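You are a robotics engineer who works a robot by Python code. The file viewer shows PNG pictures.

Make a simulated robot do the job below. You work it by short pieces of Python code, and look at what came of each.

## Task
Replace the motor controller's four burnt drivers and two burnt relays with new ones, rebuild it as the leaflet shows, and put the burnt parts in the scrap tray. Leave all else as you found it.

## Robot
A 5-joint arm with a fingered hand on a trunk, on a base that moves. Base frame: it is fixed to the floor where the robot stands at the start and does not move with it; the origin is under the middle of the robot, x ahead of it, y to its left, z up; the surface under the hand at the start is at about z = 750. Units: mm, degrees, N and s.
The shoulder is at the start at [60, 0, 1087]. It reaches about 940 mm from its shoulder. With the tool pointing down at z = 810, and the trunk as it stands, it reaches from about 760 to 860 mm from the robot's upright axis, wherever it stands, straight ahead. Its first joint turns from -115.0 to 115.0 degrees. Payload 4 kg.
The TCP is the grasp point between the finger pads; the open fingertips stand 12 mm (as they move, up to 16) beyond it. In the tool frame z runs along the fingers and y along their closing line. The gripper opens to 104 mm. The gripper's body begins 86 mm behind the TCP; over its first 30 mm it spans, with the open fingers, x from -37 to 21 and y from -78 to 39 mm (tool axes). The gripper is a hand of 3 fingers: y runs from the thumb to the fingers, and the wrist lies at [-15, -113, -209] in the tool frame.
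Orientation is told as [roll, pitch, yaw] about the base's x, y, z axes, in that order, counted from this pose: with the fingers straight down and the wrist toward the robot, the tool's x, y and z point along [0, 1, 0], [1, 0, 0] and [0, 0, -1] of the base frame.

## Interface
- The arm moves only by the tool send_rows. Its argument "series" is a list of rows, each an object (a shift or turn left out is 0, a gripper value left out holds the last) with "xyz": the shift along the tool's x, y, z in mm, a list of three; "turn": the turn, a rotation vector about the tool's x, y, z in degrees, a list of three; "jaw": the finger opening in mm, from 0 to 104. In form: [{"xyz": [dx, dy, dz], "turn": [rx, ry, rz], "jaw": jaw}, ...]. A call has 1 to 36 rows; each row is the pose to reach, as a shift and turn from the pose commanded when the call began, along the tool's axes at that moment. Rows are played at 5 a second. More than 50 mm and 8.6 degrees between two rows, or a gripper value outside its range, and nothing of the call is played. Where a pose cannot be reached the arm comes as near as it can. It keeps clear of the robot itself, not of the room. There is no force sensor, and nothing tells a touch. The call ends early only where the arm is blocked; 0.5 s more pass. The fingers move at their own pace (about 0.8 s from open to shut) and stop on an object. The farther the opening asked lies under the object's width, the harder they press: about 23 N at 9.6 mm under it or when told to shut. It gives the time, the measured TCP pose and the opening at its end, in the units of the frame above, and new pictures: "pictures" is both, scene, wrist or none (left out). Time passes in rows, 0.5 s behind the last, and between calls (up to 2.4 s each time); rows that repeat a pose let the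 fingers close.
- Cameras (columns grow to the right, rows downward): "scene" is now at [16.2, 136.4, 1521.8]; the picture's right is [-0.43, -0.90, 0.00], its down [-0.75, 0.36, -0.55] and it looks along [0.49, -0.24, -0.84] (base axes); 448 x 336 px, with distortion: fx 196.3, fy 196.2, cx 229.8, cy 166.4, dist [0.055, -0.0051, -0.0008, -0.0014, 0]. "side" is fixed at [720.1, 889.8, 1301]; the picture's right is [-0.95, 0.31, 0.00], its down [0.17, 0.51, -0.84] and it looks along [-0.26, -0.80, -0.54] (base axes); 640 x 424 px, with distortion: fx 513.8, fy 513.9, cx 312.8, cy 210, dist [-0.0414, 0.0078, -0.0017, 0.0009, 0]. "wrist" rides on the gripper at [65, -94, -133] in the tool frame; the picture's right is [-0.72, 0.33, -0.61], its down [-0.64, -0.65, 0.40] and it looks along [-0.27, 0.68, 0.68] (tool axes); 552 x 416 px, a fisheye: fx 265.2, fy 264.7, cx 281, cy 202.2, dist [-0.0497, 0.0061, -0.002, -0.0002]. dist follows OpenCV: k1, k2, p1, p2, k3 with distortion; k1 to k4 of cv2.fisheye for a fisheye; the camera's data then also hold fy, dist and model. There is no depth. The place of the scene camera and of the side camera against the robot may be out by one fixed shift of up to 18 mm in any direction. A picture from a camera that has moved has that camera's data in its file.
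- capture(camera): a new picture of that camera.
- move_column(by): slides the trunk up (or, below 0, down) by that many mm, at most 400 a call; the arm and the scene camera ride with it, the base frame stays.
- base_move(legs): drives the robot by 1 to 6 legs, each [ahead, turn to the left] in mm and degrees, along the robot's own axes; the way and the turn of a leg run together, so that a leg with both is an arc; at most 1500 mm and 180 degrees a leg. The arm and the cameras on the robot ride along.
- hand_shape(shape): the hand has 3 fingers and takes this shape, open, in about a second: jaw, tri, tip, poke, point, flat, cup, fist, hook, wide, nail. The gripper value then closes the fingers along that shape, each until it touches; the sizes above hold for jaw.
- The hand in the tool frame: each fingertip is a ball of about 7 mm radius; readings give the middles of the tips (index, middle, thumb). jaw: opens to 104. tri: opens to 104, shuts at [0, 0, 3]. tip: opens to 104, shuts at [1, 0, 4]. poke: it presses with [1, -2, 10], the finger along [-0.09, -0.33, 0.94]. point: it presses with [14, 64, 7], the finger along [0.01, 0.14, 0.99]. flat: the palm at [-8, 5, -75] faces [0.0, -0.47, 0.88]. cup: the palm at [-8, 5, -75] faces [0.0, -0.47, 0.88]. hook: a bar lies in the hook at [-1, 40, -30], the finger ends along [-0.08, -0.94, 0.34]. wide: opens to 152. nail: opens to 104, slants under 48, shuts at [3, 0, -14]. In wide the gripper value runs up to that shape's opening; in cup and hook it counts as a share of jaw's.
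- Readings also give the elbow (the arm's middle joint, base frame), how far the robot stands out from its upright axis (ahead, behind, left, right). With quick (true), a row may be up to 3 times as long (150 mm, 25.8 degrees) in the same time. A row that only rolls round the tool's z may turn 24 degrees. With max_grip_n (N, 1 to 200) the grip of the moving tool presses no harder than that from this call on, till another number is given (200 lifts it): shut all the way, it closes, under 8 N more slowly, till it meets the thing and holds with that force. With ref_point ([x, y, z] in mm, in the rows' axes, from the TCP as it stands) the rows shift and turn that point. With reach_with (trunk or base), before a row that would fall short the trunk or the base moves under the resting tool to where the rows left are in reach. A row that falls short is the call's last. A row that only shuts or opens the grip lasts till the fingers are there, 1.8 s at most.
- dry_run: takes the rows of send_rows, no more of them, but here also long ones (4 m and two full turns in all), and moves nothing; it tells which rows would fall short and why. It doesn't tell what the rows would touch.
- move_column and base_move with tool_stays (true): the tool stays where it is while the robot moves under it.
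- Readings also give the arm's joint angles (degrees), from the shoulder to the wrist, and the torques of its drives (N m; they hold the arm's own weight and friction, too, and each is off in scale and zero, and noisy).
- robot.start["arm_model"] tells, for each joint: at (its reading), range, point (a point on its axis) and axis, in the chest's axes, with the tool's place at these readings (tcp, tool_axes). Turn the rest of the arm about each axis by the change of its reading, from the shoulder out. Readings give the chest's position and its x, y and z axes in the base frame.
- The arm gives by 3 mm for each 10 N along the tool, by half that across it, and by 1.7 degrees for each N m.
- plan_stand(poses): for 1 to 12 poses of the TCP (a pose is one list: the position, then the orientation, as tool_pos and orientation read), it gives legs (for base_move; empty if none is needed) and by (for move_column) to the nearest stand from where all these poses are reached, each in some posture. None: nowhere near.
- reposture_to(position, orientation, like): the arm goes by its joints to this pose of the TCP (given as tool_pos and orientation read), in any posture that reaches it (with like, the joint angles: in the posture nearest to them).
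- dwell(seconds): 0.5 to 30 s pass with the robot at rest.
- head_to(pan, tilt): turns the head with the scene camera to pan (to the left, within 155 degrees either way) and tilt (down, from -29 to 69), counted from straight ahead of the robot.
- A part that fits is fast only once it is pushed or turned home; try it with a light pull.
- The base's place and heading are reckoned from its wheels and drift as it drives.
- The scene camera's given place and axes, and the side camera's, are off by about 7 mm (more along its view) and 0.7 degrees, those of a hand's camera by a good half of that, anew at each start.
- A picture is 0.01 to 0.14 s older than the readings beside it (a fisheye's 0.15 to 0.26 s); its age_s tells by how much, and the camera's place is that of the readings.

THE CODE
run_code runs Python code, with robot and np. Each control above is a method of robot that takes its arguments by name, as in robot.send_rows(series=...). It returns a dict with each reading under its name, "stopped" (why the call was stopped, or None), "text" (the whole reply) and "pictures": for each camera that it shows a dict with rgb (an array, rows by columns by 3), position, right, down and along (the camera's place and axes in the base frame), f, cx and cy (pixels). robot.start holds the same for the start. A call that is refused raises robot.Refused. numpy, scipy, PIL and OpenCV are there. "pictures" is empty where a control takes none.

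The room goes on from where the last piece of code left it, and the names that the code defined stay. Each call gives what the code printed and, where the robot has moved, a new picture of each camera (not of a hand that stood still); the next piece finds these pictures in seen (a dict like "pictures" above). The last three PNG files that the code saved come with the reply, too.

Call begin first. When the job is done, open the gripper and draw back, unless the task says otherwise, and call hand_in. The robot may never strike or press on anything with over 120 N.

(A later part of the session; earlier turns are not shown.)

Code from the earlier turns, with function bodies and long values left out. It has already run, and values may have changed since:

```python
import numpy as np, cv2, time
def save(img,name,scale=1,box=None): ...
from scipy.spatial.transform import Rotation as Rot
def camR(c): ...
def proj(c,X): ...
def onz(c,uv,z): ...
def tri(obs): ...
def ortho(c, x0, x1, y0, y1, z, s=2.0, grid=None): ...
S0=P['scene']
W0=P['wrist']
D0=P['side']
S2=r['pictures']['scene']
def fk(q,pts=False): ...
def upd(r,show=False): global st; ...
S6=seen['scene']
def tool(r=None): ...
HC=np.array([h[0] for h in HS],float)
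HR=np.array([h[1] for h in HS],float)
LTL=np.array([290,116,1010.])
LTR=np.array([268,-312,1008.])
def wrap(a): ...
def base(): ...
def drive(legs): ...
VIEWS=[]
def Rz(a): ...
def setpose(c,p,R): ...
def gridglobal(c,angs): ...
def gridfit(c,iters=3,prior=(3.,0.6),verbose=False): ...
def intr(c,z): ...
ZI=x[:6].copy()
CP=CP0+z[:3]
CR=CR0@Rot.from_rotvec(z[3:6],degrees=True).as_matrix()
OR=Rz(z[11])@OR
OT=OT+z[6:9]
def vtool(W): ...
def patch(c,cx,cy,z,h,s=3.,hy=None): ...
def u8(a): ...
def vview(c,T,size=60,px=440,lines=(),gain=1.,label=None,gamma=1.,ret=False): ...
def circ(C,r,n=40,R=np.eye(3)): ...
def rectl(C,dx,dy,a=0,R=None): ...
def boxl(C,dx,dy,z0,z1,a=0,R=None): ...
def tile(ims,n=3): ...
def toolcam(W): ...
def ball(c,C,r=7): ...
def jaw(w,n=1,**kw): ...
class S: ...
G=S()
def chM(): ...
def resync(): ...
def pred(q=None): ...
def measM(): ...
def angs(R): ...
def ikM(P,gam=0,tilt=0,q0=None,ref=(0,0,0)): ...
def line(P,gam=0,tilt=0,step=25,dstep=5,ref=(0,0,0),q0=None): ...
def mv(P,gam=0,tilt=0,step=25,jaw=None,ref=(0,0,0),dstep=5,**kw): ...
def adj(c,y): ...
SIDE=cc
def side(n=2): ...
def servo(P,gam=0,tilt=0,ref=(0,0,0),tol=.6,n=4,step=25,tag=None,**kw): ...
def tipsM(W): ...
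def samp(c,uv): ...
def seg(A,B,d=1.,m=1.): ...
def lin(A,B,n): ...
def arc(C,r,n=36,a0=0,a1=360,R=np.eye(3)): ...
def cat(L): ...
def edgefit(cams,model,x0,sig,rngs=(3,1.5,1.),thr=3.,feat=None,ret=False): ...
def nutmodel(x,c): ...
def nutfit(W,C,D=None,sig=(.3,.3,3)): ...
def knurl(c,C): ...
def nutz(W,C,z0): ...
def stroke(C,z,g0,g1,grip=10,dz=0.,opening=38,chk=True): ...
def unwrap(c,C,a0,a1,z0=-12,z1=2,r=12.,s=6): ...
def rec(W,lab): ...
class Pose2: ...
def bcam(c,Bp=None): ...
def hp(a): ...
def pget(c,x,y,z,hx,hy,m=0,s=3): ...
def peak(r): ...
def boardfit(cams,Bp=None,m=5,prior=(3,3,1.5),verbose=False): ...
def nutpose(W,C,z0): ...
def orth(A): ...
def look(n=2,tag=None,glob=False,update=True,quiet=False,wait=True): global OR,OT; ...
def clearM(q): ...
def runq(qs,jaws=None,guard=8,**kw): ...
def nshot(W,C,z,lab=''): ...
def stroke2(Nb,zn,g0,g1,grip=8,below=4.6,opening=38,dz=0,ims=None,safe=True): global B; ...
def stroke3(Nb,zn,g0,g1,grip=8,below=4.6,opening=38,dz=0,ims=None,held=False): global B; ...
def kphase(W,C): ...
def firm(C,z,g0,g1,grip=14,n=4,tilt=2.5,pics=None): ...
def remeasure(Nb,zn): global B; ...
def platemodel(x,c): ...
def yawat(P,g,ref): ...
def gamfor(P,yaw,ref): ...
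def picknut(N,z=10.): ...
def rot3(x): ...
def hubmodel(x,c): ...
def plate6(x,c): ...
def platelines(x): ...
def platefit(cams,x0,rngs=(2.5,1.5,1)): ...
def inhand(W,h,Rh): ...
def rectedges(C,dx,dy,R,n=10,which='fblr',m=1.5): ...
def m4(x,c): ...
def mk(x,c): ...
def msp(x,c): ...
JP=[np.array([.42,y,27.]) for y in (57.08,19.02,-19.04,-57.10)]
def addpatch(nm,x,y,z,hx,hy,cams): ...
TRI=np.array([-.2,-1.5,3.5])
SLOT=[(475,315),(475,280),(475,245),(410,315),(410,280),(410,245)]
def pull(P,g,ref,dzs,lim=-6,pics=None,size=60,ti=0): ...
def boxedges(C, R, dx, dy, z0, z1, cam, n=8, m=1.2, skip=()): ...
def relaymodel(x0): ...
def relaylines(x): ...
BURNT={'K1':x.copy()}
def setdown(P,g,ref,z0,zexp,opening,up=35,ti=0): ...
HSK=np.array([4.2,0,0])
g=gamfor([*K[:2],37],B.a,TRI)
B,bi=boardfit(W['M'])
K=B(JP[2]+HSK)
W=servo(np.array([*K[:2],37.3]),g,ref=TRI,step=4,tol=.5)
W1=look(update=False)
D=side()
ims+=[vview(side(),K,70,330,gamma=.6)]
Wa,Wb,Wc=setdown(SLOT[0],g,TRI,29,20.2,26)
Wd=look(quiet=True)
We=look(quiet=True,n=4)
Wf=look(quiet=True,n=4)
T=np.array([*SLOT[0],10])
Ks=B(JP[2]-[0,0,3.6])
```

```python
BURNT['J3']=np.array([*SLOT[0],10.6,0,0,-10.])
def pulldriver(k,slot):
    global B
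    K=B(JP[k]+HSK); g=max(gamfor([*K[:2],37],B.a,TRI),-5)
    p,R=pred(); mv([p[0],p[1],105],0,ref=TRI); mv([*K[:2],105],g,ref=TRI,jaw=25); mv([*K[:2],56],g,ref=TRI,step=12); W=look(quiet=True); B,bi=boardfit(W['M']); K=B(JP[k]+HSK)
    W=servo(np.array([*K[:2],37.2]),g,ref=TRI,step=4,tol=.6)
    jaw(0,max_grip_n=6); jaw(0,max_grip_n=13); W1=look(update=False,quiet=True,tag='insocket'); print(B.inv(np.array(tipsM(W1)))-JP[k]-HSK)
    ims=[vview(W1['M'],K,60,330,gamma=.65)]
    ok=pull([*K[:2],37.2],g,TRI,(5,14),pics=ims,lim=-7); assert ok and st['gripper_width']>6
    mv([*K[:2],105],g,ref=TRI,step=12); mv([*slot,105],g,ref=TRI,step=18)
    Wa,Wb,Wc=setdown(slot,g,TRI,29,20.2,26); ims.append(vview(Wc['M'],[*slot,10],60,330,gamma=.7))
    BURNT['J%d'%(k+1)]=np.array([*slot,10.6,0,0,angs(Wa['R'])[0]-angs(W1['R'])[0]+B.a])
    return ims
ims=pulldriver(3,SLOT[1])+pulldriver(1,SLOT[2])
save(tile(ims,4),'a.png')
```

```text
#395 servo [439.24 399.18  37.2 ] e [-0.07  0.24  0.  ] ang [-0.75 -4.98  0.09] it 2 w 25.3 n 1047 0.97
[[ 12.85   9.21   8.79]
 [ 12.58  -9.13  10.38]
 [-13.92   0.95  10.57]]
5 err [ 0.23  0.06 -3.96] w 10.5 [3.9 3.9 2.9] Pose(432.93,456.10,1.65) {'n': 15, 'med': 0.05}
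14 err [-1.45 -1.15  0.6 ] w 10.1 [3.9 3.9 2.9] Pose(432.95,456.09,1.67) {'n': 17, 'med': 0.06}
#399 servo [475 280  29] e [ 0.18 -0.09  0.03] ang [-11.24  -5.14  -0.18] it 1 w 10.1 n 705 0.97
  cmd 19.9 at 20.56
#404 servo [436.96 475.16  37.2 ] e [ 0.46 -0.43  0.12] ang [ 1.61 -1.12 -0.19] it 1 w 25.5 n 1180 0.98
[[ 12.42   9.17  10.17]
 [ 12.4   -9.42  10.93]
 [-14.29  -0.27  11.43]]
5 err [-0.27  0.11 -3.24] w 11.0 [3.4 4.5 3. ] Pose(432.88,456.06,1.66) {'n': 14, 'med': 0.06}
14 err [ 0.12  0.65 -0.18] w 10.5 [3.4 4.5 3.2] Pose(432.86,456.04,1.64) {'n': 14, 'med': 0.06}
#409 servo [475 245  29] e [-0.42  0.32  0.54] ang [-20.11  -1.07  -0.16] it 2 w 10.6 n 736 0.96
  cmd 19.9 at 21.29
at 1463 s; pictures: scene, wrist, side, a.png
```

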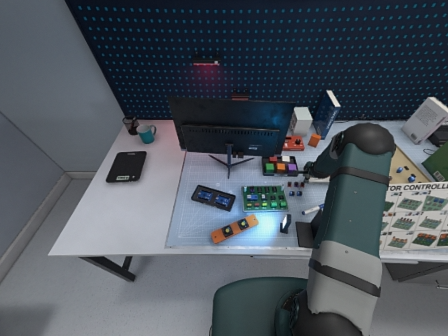

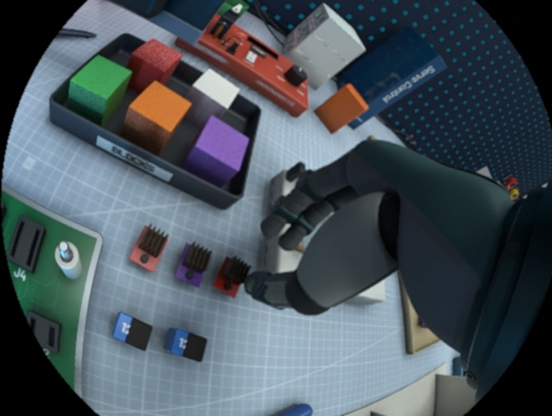

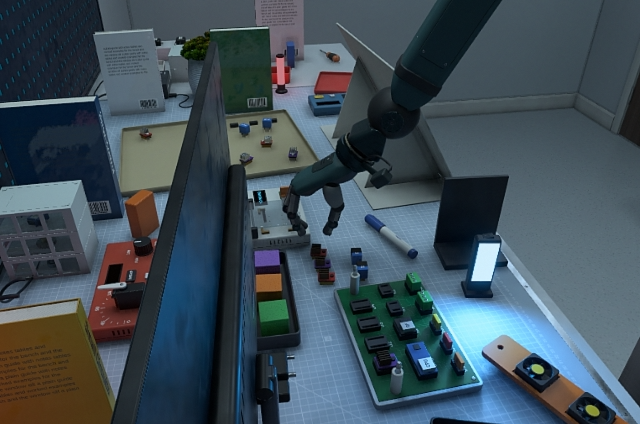

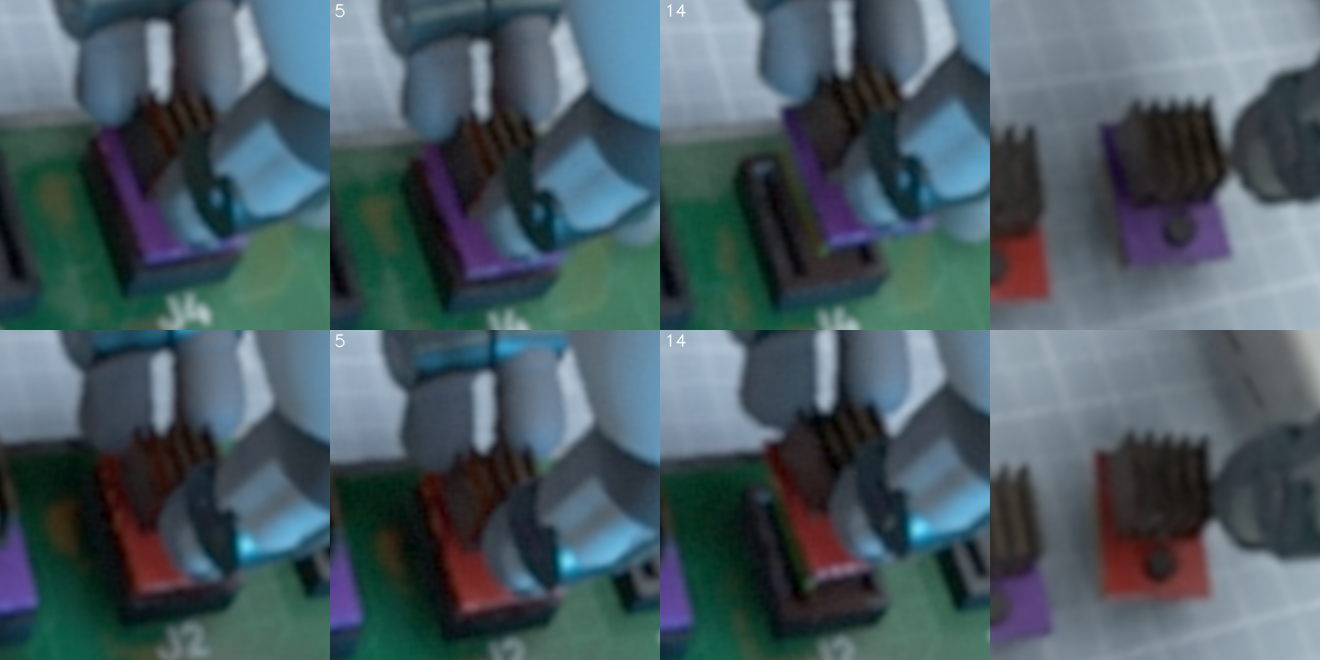

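```python
ims=pulldriver(0,SLOT[5]); save(tile(ims,4),'b.png')
TV=[]
mv([*SLOT[5],120],0,ref=TRI)
for P_,g,ti in [((450,200,150),0,0),((500,110,130),15,0),((520,60,130),0,0)]:
    try: mv(P_,g,ti,ref=TRI); TV.append(look(n=3))
    except AssertionError as e: print(e)
save(np.hstack([w['rgb'] for w in TV]),'a.png'); save(ortho(TV[-1]['M'],250,900,-450,150,10,1.6,50),'c.png')
```

```text
#417 servo [435.75 513.27  37.2 ] e [-0.41  0.14  0.41] ang [ 1.57  1.71 -0.29] it 4 w 24.4 n 1145 0.99
[[ 12.79   9.34   9.44]
 [ 13.47  -8.72  11.1 ]
 [-12.52   0.54  10.71]]
5 err [-0.21 -0.65 -3.58] w 11.4 [4.2 5.1 3.2] Pose(432.79,456.00,1.63) {'n': 12, 'med': 0.08}
14 err [ 0.5  -0.58 -0.45] w 11.0 [4.3 5.1 3.2] Pose(432.75,456.02,1.62) {'n': 12, 'med': 0.05}
#421 servo [410 245  29] e [ 0.4  -0.35 -0.53] ang [-26.19   1.44   0.02] it 1 w 11.0 n 339 0.91
  cmd 19.9 at 21.15
#425 tool [452.15 199.4  153.87] ang [-26.63   0.17   0.09] err [ 0.72 -0.11  0.37] w 26.1 | n 1184 0.141 0.94 [-0.42  0.25  1.03  0.   -0.11 -0.  ]
#426 tool [501.54 108.35 132.33] ang [-51.12  14.87  -0.05] err [ 1.16 -0.04 -1.11] w 26.1 | n 1321 0.11 0.97 [-0.89  0.35 -0.04  0.06  0.05  0.05]
#427 tool [518.71  61.02 133.07] ang [-33.7    0.     0.05] err [-2.65  1.68 -0.43] w 26.1 | n 1539 0.098 0.95 [-0.63  0.66  0.85 -0.04 -0.06  0.07]
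at 1500 s; pictures: scene, wrist, side, b.png, a.png, c.png
```

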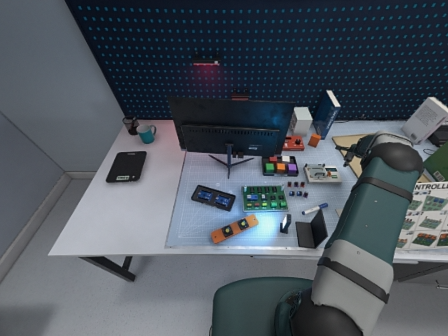

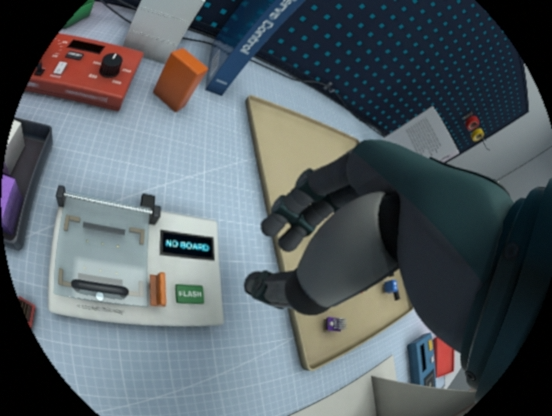

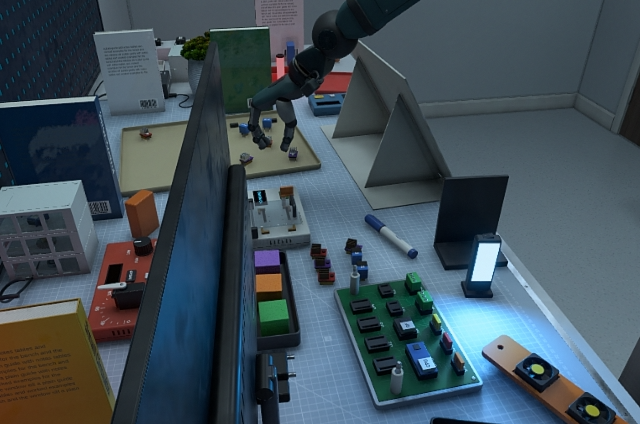

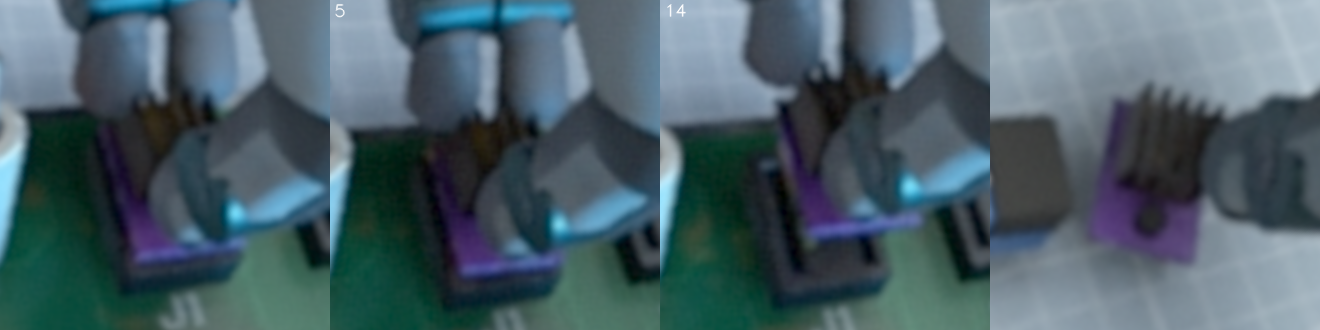

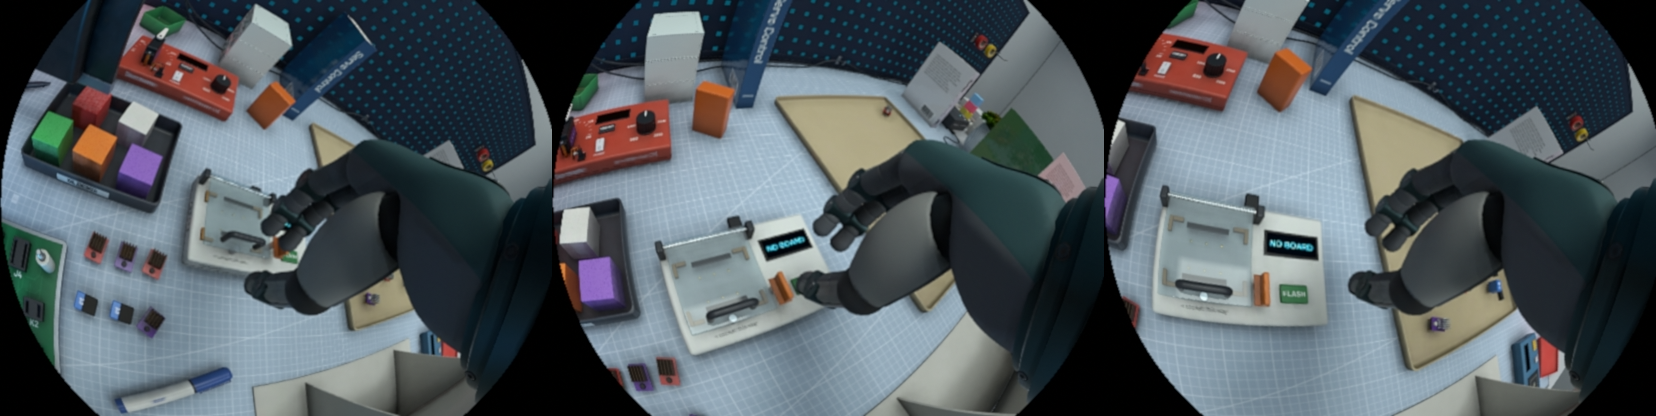

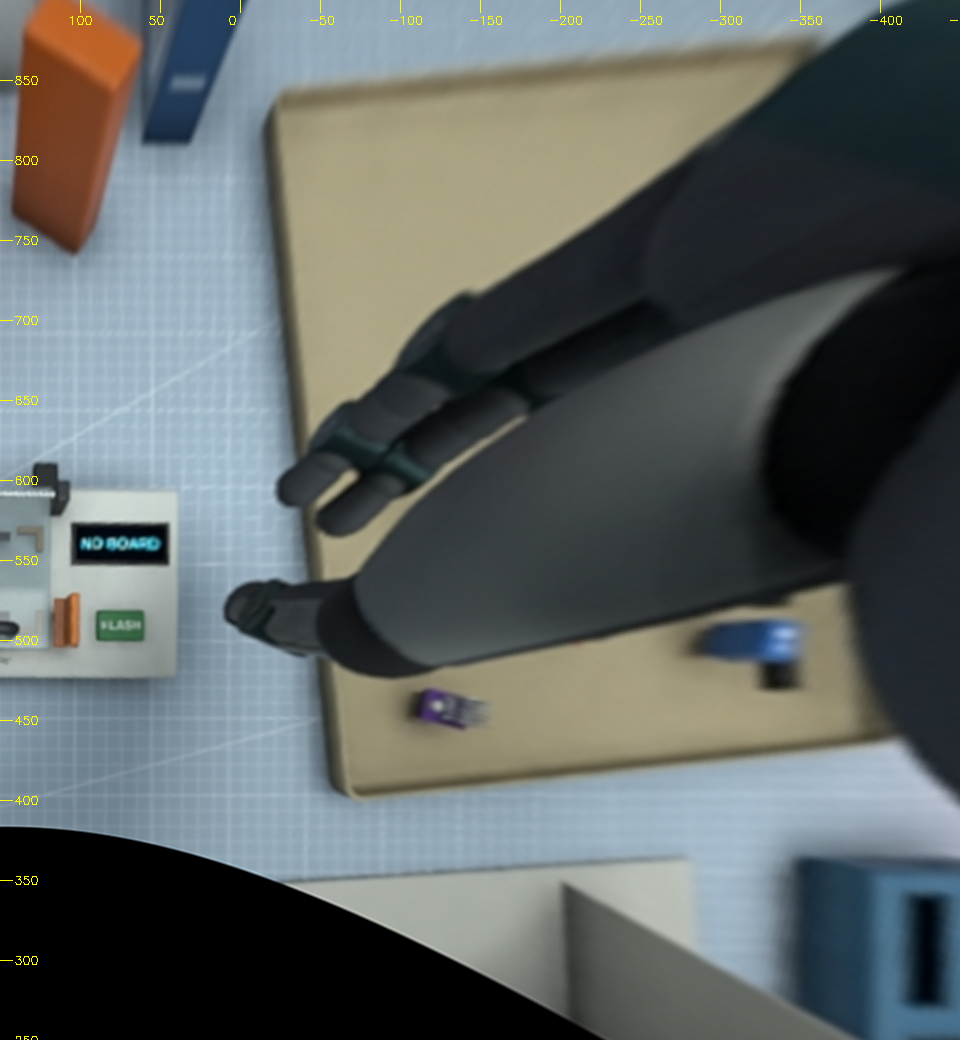

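```python
R_s=camR(SIDE)@camR(D0).T; yaw=Rot.from_matrix(R_s).as_rotvec(degrees=True); print(yaw)
OR0=Rz(yaw[2]); OT0=SIDE['position']-OR0@D0['position']; OT0[2]=-750; print(OT0,OT)
p,R=tool(robot.start); p=OR0@p+OT0; R=OR0@R
c=intr(setpose(W0,p+R@CP,R@CR),ZI); c['rgbf']=c['rgb'].astype(np.float32)
Rc,t,info=gridglobal(c,np.arange(-3,3,.1)); print(info); c=setpose(c,Rc@c['position']+t,Rc@camR(c))
W0M,info=gridfit(c,iters=3); print(info)
save(ortho(W0M,330,950,-520,150,10,1.9,50),'a.png')
D=side(3)
print('easel TL',tri([(D,(406,78)),(VIEWS[33]['M'],(0,0))])[0] if 0 else '')
for nm,uv in [('TL',(406,78)),('TR',(336.5,23))]:
    for z in (250,260,270): print(nm,z,onz(D,uv,z))
print(OR0@LTL+OT0,OR0@LTR+OT0)
save(D['rgb'][0:230,80:470],'b.png',3.4)
```

```text
[ 0.29 -0.15  7.27]
[   6.31  -34.82 -750.  ] [  28.32  -15.92 -750.38]
(np.float64(0.20000000000000284), array([ -7.7, -10.5]), [array([1.6, 1.7, 1.6, 1.6, 3. ], dtype=float32), array([1.7, 1.8, 1.7, 1.6, 3. ], dtype=float32)], np.float64(0.0165), 52518)
{'n': 1287, 'ok': True, 'med': 0.116, 'inl': 0.98, 'dx': array([-0.58,  0.81, -0.41,  0.01, -0.1 , -0.02]), 'sd': array([0.07, 0.09, 0.05, 0.01, 0.01, 0.  ])}
easel TL 
TL 250 [276.09  80.77 250.  ]
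TL 260 [286.97 108.89 260.  ]
TL 270 [297.85 137.01 270.  ]
TR 250 [ 306.51 -348.83  250.  ]
TR 260 [ 316.39 -306.63  260.  ]
TR 270 [ 326.27 -264.42  270.  ]
[279.31 116.93 260.  ] [ 311.63 -310.41  258.  ]
at 1500 s; pictures: a.png, b.png
```

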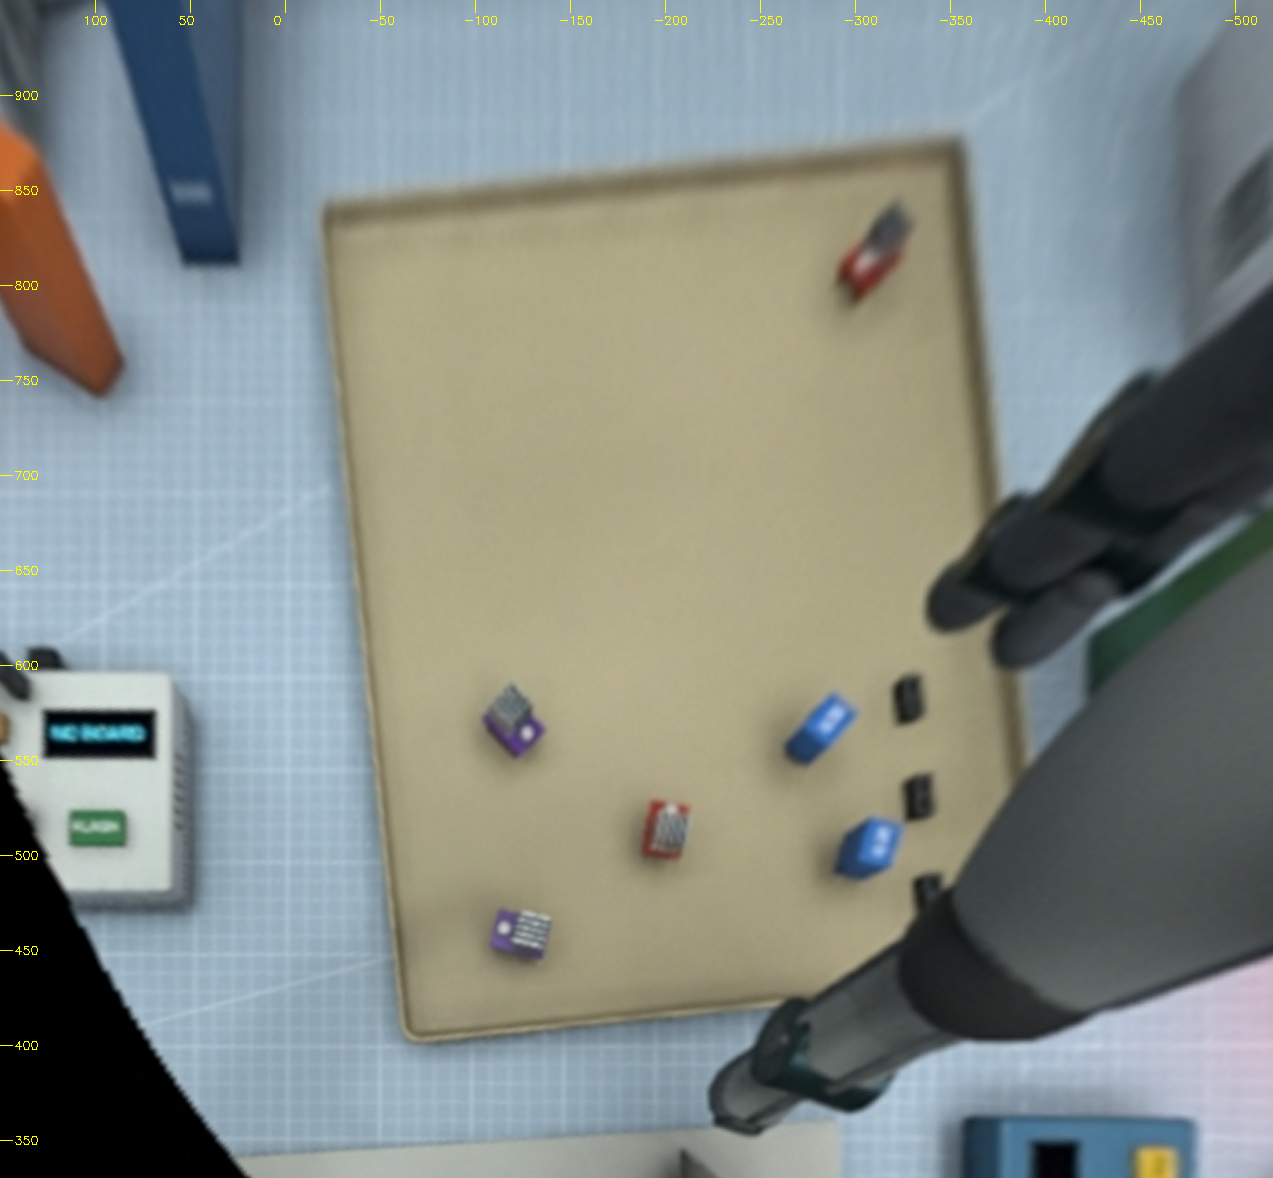

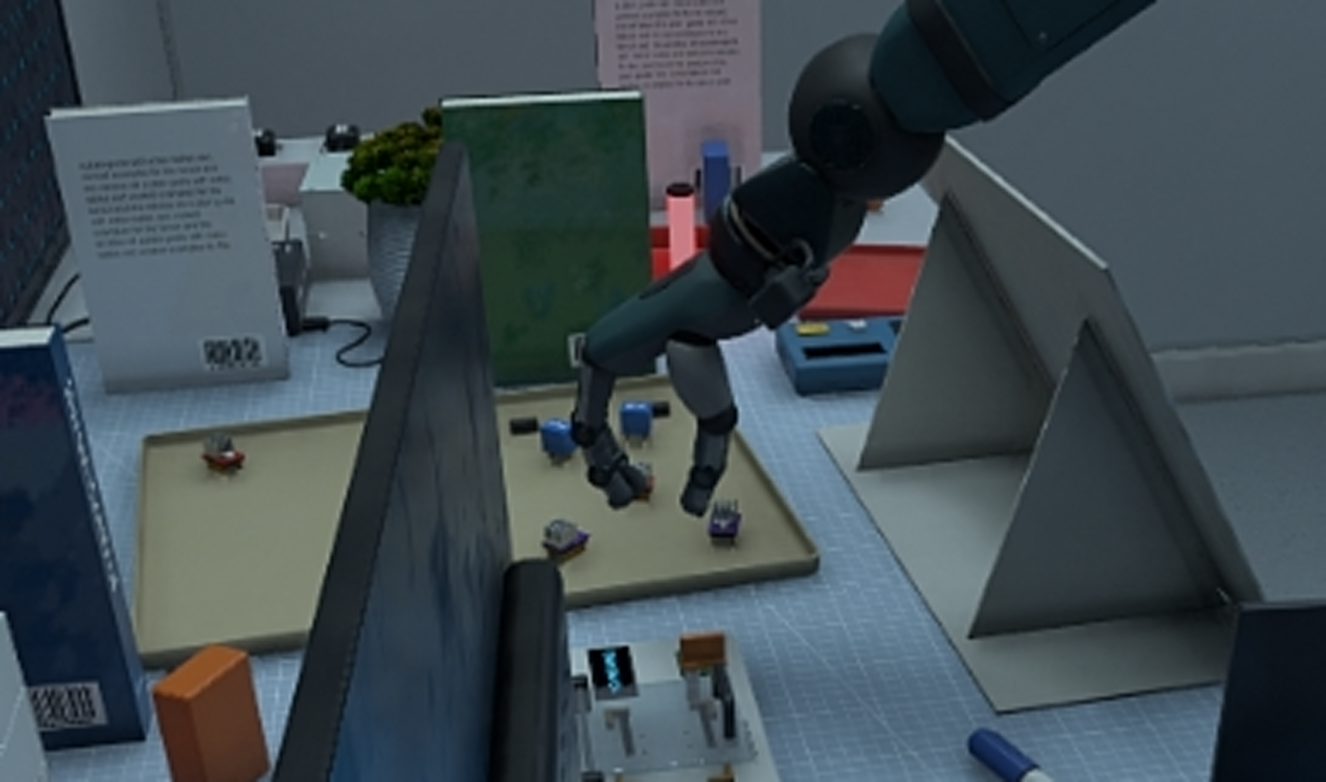

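```python
print('chest outline',onz(S6,[(213,290),(215,288),(250,277),(290,276),(213,335)],1205)-[-503.7,-3.9,0])
print('chest side view',tri([(D0,(1008/2,280/2)),(S0,(560/3,800/3))]))
D=side(2); Dm=dict(SIDE); Dm['rgb']=D0['rgb']
for nm,uv in [('green book foot',(272,111)),('white book foot',(165,111)),('white foot2',(110,114)),('blue foot',(122,217))]: print(nm,onz(D,uv,0))
g0=onz(D,(272,111),0); print('green top',[ (z,onz(D,(269,27),z),onz(D,(210,29),z)) for z in (200,215,230)])
print('white top',[(z,onz(D,(153,29),z)) for z in (200,215,230)])
S6M=setpose(S6,OR0@S6['position']+OT0+[7,10,0],OR0@camR(S6))
print('drawer unit foot',onz(S6M,[(930/3,741/3),(1087/3,768/3)],-750),'top',onz(S6M,[(915/3,640/3)],-40),'under drawer',onz(S6M,[(527/3,597/3),(862/3,640/3)],-110))
print('table edge',onz(S6M,[(107/3,526/3),(720/3,602/3),(1300/3,662/3)],0),'leg',onz(S6M,[(320/3,667/3)],-750))
print('red tray',onz(setpose(S2,OR0@S2['position']+OT0+[7,10,0],OR0@camR(S2)),[(390/2,330/2),(430/2,292/2),(463/2,308/2),(425/2,351/2)],8))
print('now base in M',OR@[*base()[:2],0]+OT,base()[2]+np.degrees(np.arctan2(OR[1,0],OR[0,0])),G.c)
```

```text
chest outline [[ 109.95  212.19 1205.  ]
 [ 113.88  207.77 1205.  ]
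 [ 137.2   124.08 1205.  ]
 [ 141.27   26.63 1205.  ]
 [  33.28  206.49 1205.  ]]
chest side view (array([135.15, 208.03, 913.48]), [array([4.4, 1. ]), array([ 1.1, -3.1])])
green book foot [ 469.79 -423.25    0.  ]
white book foot [ 767.94 -482.38    0.  ]
white foot2 [ 920.16 -490.91    0.  ]
blue foot [822.15  56.07   0.  ]
green top [(200, array([ 454.54, -550.65,  200.  ]), array([ 619.11, -562.08,  200.  ])), (215, array([ 461.02, -487.74,  215.  ]), array([ 618.64, -498.69,  215.  ])), (230, array([ 467.5 , -424.82,  230.  ]), array([ 618.17, -435.29,  230.  ]))]
white top [(200, array([ 777.35, -597.25,  200.  ])), (215, array([ 770.2 , -532.37,  215.  ])), (230, array([ 763.05, -467.49,  230.  ]))]
drawer unit foot [[ 180.05 -519.36 -750.  ]
 [ 173.3  -929.97 -750.  ]] top [[  99.7  -271.36  -40.  ]] under drawer [[ 125.51  518.39 -110.  ]
 [ 122.89 -189.33 -110.  ]]
table edge [[ 118.18 1363.64    0.  ]
 [ 105.53  103.92    0.  ]
 [ 135.08 -899.9    -0.  ]] leg [[ 154.22 1313.34 -750.  ]]
red tray [[ 325.77 -525.26    8.  ]
 [ 275.22 -687.82    8.  ]
 [ 168.57 -656.07    8.  ]
 [ 215.78 -487.99    8.  ]]
now base in M [-163.3   455.62 -750.38] 0.4702142404517984 [-165.01  459.72  423.92]
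at 1500 s; pictures: none, as the robot has not moved
```

```python
HR[8]=44
OBS=[('lamp',(212,352,0),(264,400,112)),('bookend',(145,243,0),(268,264,150)),('monitor',(560,345,40),(680,900,460)),('green',(460,-470,0),(625,-420,235)),('white',(755,-520,0),(925,-470,235)),('blue',(805,15,0),(985,62,245)),('orange',(735,75,0),(800,145,75)),('flasher',(468,36,0),(612,212,48)),('peg',(1040,-1200,0),(1100,1300,900)),('plant',(520,-680,0),(680,-520,200)),('redlamp',(385,-560,0),(430,-500,110)),('pink',(235,-990,0),(420,-900,250))]
def segd(P,A,Bq):
    A=np.array(A,float);Bq=np.array(Bq,float); t=np.clip(((P-A)@(Bq-A))/((Bq-A)@(Bq-A)),0,1); return np.linalg.norm(P-A-t[:,None]*(Bq-A),axis=1)
def easeld(X):
    u=X[:,0]-(-.07)*(X[:,1]+100); P=np.stack([u,X[:,2]],1)
    V=[(140,0),(300,262),(352,0)]
    d=np.minimum(segd(P,V[0],V[1]),segd(P,V[1],V[2])); ins=(P[:,1]<(P[:,0]-140)*262/160)&(P[:,1]<(352-P[:,0])*262/52)
    d=np.where(ins,0,d); dy=np.maximum(np.maximum(X[:,1]-120,-312-X[:,1]),0); return np.hypot(d,dy)
def spheresM(q,ch=None):
    c,C=ch or (G.c,G.C); p,R,J=fk(q,True); t=np.linspace(0,1,10)[:,None]
    X=[p+HC@R.T,J[2]*(1-t)+J[3]*t,J[1]*(1-t)+J[2]*t]; rr=[HR,np.linspace(56,42,10),np.full(10,66.)]
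    return np.vstack(X)@C.T+c,np.concatenate(rr)
def clearM(q,ch=None):
    X,rr=spheresM(q,ch); d=easeld(X)-rr; best=(round(float(d.min())),'easel',int(d.argmin()))
    for n,a,b in OBS:
        d=np.linalg.norm(np.maximum(np.maximum(np.array(a)-X,X-np.array(b)),0),axis=1)-rr
        if d.min()<best[0]: best=(round(float(d.min())),n,int(d.argmin()))
    return best
def jline(q,q0=None,mm=38,deg=7):
    qa=G.q if q0 is None else q0; q=np.array(q,float); n=1
    while True:
        qs=[qa+(q-qa)*i/n for i in range(n+1)]; ps=[fk(k) for k in qs]
        if all(np.linalg.norm(ps[i+1][0]-ps[i][0])<=mm and np.degrees(Rot.from_matrix(ps[i][1].T@ps[i+1][1]).magnitude())<=deg for i in range(n)): return qs[1:]
        n+=1
def mj(q,**kw): return runq(jline(q),**kw)
def baseM():
    return np.r_[G.c[:2],np.degrees(np.arctan2(G.C[1,0],G.C[0,0]))]
def carry(q0=0):
    q=G.q.copy(); s=q[1]+q[3]+q[5]
    qa=np.array([q[0],-8,0,138,0,s-130,q[6]]); mj(qa); qa[0]=q0; mj(qa)
print(clearM(G.q))
mv([500,150,200],0,ref=TRI); mv([400,330,260],0,ref=TRI); carry(); print(pred()[0],clearM(G.q),baseM())
U=lambda a:np.array([np.cos(np.radians(a)),np.sin(np.radians(a))])
def basesafe(p,h):
    # floor disc against the drawer unit and table leg; column against the table's edge; chest against what stands on the bench
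    d1=np.hypot(max(105-p[0],0),max(p[1]+495,0))-330; d2=np.hypot(max(110-p[0],0),max(1280-p[1],0))-330
    col=np.array([[-30,150],[-30,-150],[-290,170],[-290,-170]])@Rz(h)[:2,:2].T+p; d3=95-col[:,0].max()
    u,v=np.meshgrid(np.linspace(-200,150,8),np.linspace(-215,215,9)); X=np.c_[np.c_[u.ravel(),v.ravel()]@Rz(h)[:2,:2].T+p,np.full(u.size,G.c[2]-180)]
    d4=min(easeld(X).min(),easeld(X+[0,0,40]).min()); d5=p[0]+650
    return round(float(min(d1,d2,d3,d4,d5)))
def planlegs(x,y,h,xlane=None):
    b=baseM(); p=b[:2].copy(); hh=b[2]; T=np.array([x,y],float); legs=[]; xl=-215 if xlane is None else xlane
    if p[0]>xl+55:
        L=(p[0]-xl)/np.cos(np.radians(hh)); legs.append([-L,0]); p=p-L*U(hh)
    app=(x-xl)/np.cos(np.radians(h)) if x>xl+55 else 0
    t=T-app*U(h); d=t-p; L=np.linalg.norm(d); a=np.degrees(np.arctan2(d[1],d[0]))
    if abs(wrap(a))>90: a=wrap(a+180); L=-L
    if abs(L)<3: legs.append([0,wrap(h-hh)])
    else: legs+=[[0,wrap(a-hh)],[L,0],[0,wrap(h-a)]]
    if app: legs.append([app,0])
    return legs
def checklegs(legs):
    b=baseM(); p=b[:2].copy(); hh=b[2]; m=(1e9,); mb=1e9
    for L,a in legs:
        n=int(max(abs(L)/30,abs(a)/4))+1
        for i in range(n):
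            hh+=a/n/2; p=p+L/n*U(hh); hh+=a/n/2
            m=min(m,clearM(G.q,(np.r_[p,G.c[2]],Rz(hh))),key=lambda v:v[0]); mb=min(mb,basesafe(p,hh))
    return m,mb,np.r_[p,hh]
def stand(x,y,h,**kw):
    legs=planlegs(x,y,h,**kw); m,mb,end=checklegs(legs); print('legs',np.round(legs,1).tolist(),m,mb,end)
    assert m[0]>35 and mb>20
    q=G.q.copy(); r=drive(legs); resync(); G.q=q; assert not r['stopped'],r['text']
stand(-150,-150,0); print(baseM())
W=look(glob=True); print(baseM())
```

```text
(66, 'flasher', 0)
[294.28 476.88 359.62] (219, 'monitor', 1) [-165.01  459.72    0.34]
legs [[0.0, 85.0], [-611.8, 0.0], [0.0, -85.3], [65.0, 0.0]] (78, 'easel', 0) 99 [-150. -150.    0.]
[-140.38 -127.55    0.67]
global (np.float64(1.4000000000000048), array([ 1.5, -3.5]), [array([0.9, 0.2, 0.3, 0.6, 0.4], dtype=float32), array([0.9, 0.5, 0.3, 0.5, 0.5], dtype=float32)], np.float64(0.0057), 39151)
#428 tool [ 316.1  -100.41  359.35] ang [ 1.25  0.   -0.01] err [ 0.   -0.01  0.  ] w 26.1 | n 1054 0.172 0.87 [-2.55  4.02  0.16 -0.05 -0.   -0.84]
[-143.16 -126.04    1.23]
at 1519 s; pictures: scene, wrist, side
```

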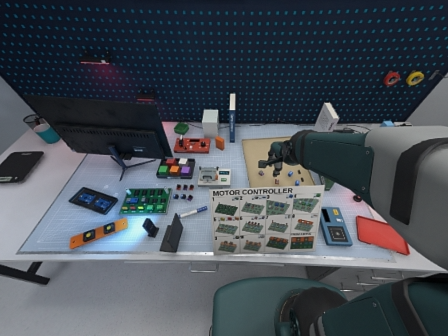

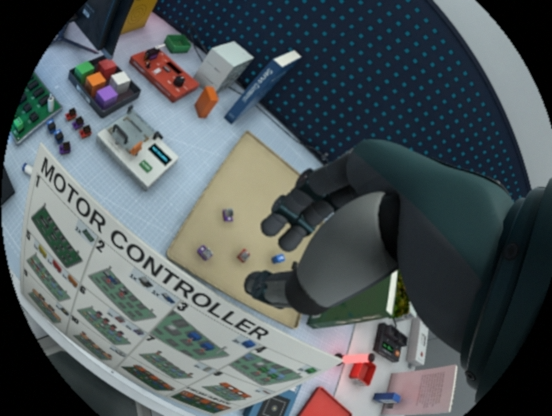

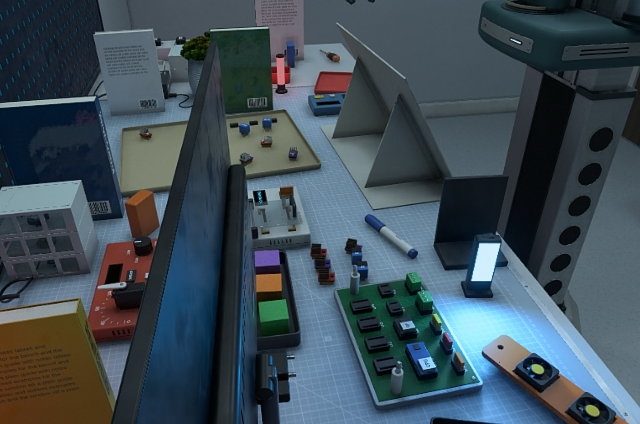

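```python
mv([520,-110,360],0,ref=TRI); mv([560,-110,170],0,ref=TRI); print(clearM(G.q))
W=look(glob=True); print(baseM(),gridglobal(W['M'],np.array([0.]))[2]); TV=[W]
save(np.hstack([ortho(W['M'],380,900,-330,260,10,1.1,50),ortho(W0M,380,900,-330,260,10,1.1,50)]),'a.png')
```

```text
(146, 'easel', 19)
global (np.float64(3.552713678800501e-15), array([-2.9,  0.8]), [array([2.6, 1.2, 1.2, 1.3, 1.1], dtype=float32), array([3.4, 1.8, 1.8, 1.9, 1.8], dtype=float32)], np.float64(0.0161), 55954)
#429 tool [ 559.94 -112.44  172.13] ang [ 0.06 -0.24  0.16] err [-0.02 -0.03 -0.07] w 26.1 | n 1363 0.085 0.99 [-1.68  0.55  0.55  0.   -0.17 -0.08]
[-141.66 -125.5     1.14] (np.float64(0.0), array([-0. ,  0.7]), [array([2.8, 1.3, 1.4, 1.3, 1.3], dtype=float32), array([3.5, 1.9, 1.8, 2. , 1.9], dtype=float32)], np.float64(0.0167), 55996)
at 1525 s; pictures: scene, wrist, side, a.png
```

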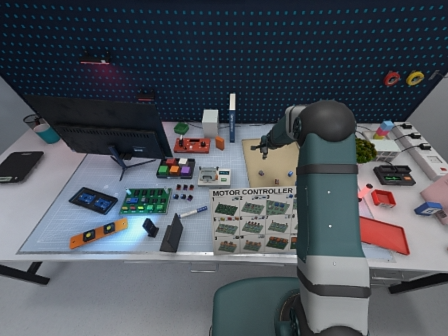

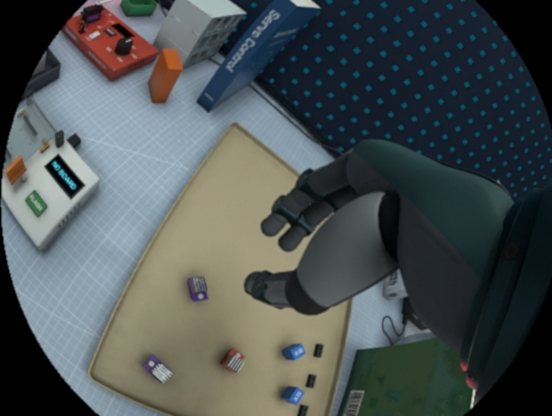

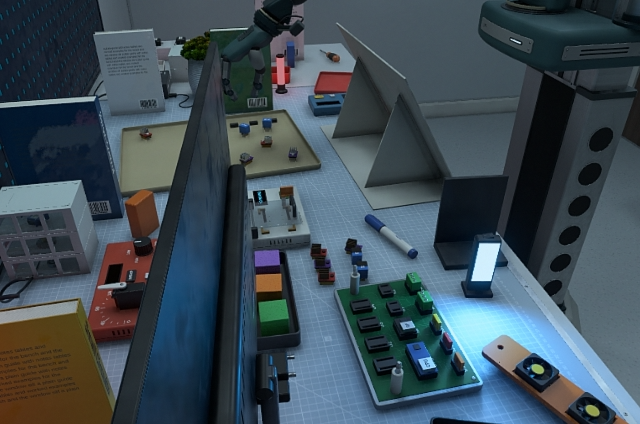

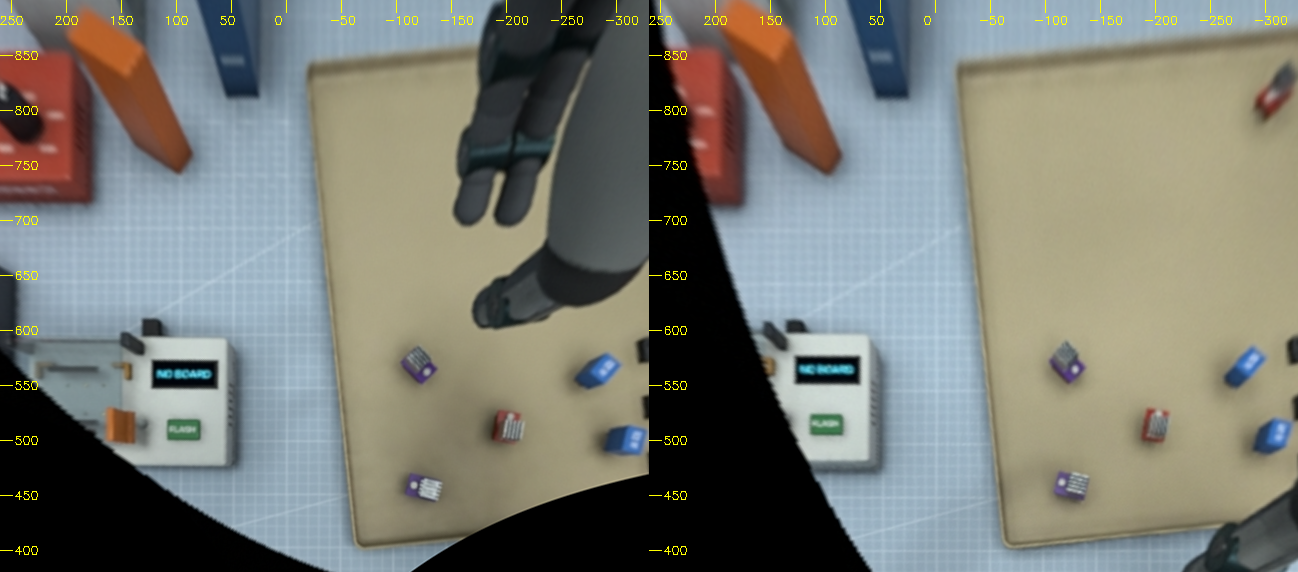

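```python
for P_,g,ti in [((560,-170,70),0,0),((500,-190,80),0,-10),((570,-240,70),0,0),((560,-320,75),0,0),((620,-300,90),-12,0),((690,-300,110),0,10)]:
    try: mv(P_,g,ti,ref=TRI); TV.append(look(n=3)); print(clearM(G.q),TV[-1]['info'].get('sd'))
    except AssertionError as e: print(e)
NP={'P1':(458,-124),'P2':(568,-121),'R1':(513,-200),'R2':(815,-308),'A':(561,-277),'B':(500,-302)}
ims=[]
for nm,(x,y) in NP.items():
    best=sorted([w for w in TV if np.all(np.abs(proj(w['M'],[x,y,15])-[250,208])<[200,185]) and not (proj(w['M'],[x,y,15])[0]>240 and 130<proj(w['M'],[x,y,15])[1]<330)],key=lambda w:np.linalg.norm(w['M']['position']-[x,y,15]))
    w=best[0] if best else TV[-1]
    im=u8(255*(np.clip(patch(w['M'],x,y,13 if nm[0] in 'PR' else 28,27.5,8),0,255)/255)**.8); cv2.putText(im,'%s #%d'%(nm,w['id']),(4,16),0,.6,(255,255,255),1); ims.append(im)
save(tile(ims),'a.png')
```

```text
#430 tool [ 561.33 -168.91   73.99] ang [-5.38  0.07 -0.24] err [-0.19  1.03  0.49] w 26.1 | n 985 0.083 1.0 [-1.    0.54 -1.46  0.02  0.03  0.06]
(81, 'easel', 18) [0.04 0.05 0.09 0.01 0.01 0.01]
#431 tool [ 502.28 -189.89   83.89] ang [-8.08  0.15 -9.72] err [0.19 0.19 0.71] w 26.1 | n 1101 0.087 0.99 [-0.72  0.57 -0.93  0.05 -0.1   0.04]
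(80, 'easel', 19) [0.04 0.04 0.02 0.01 0.01 0.  ]
#432 tool [ 571.96 -239.67   70.97] ang [-11.08  -0.13  -0.39] err [ 0.45  0.43 -2.53] w 26.1 | n 593 0.107 0.99 [-0.23  0.59 -0.86  0.03 -0.13  0.04]
(82, 'easel', 18) [0.08 0.2  0.23 0.01 0.03 0.03]
#433 tool [ 560.21 -318.23   79.86] ang [-18.28   0.19   0.02] err [-1.28  2.05  1.36] w 26.1 | n 437 0.198 0.93 [-0.61  0.63 -0.81  0.02 -0.15  0.04]
(57, 'green', 5) [0.19 0.37 0.38 0.02 0.05 0.04]
#434 tool [ 624.59 -299.57   93.58] ang [  1.32 -12.09   0.06] err [ 3.12 -0.52  0.2 ] w 26.1 | n 378 0.135 0.98 [-0.75  0.7  -0.9  -0.05 -0.01  0.02]
(87, 'green', 6) [0.1  0.2  0.13 0.02 0.02 0.02]
#435 tool [ 688.81 -300.34  112.93] ang [-14.07   0.11  10.03] err [-2.08 -0.32 -0.78] w 26.1 | n 836 0.107 0.97 [ 0.04  1.13 -0.17  0.02 -0.05  0.07]
(79, 'green', 6) [0.07 0.1  0.06 0.01 0.01 0.01]
at 1536 s; pictures: scene, wrist, side, a.png
```

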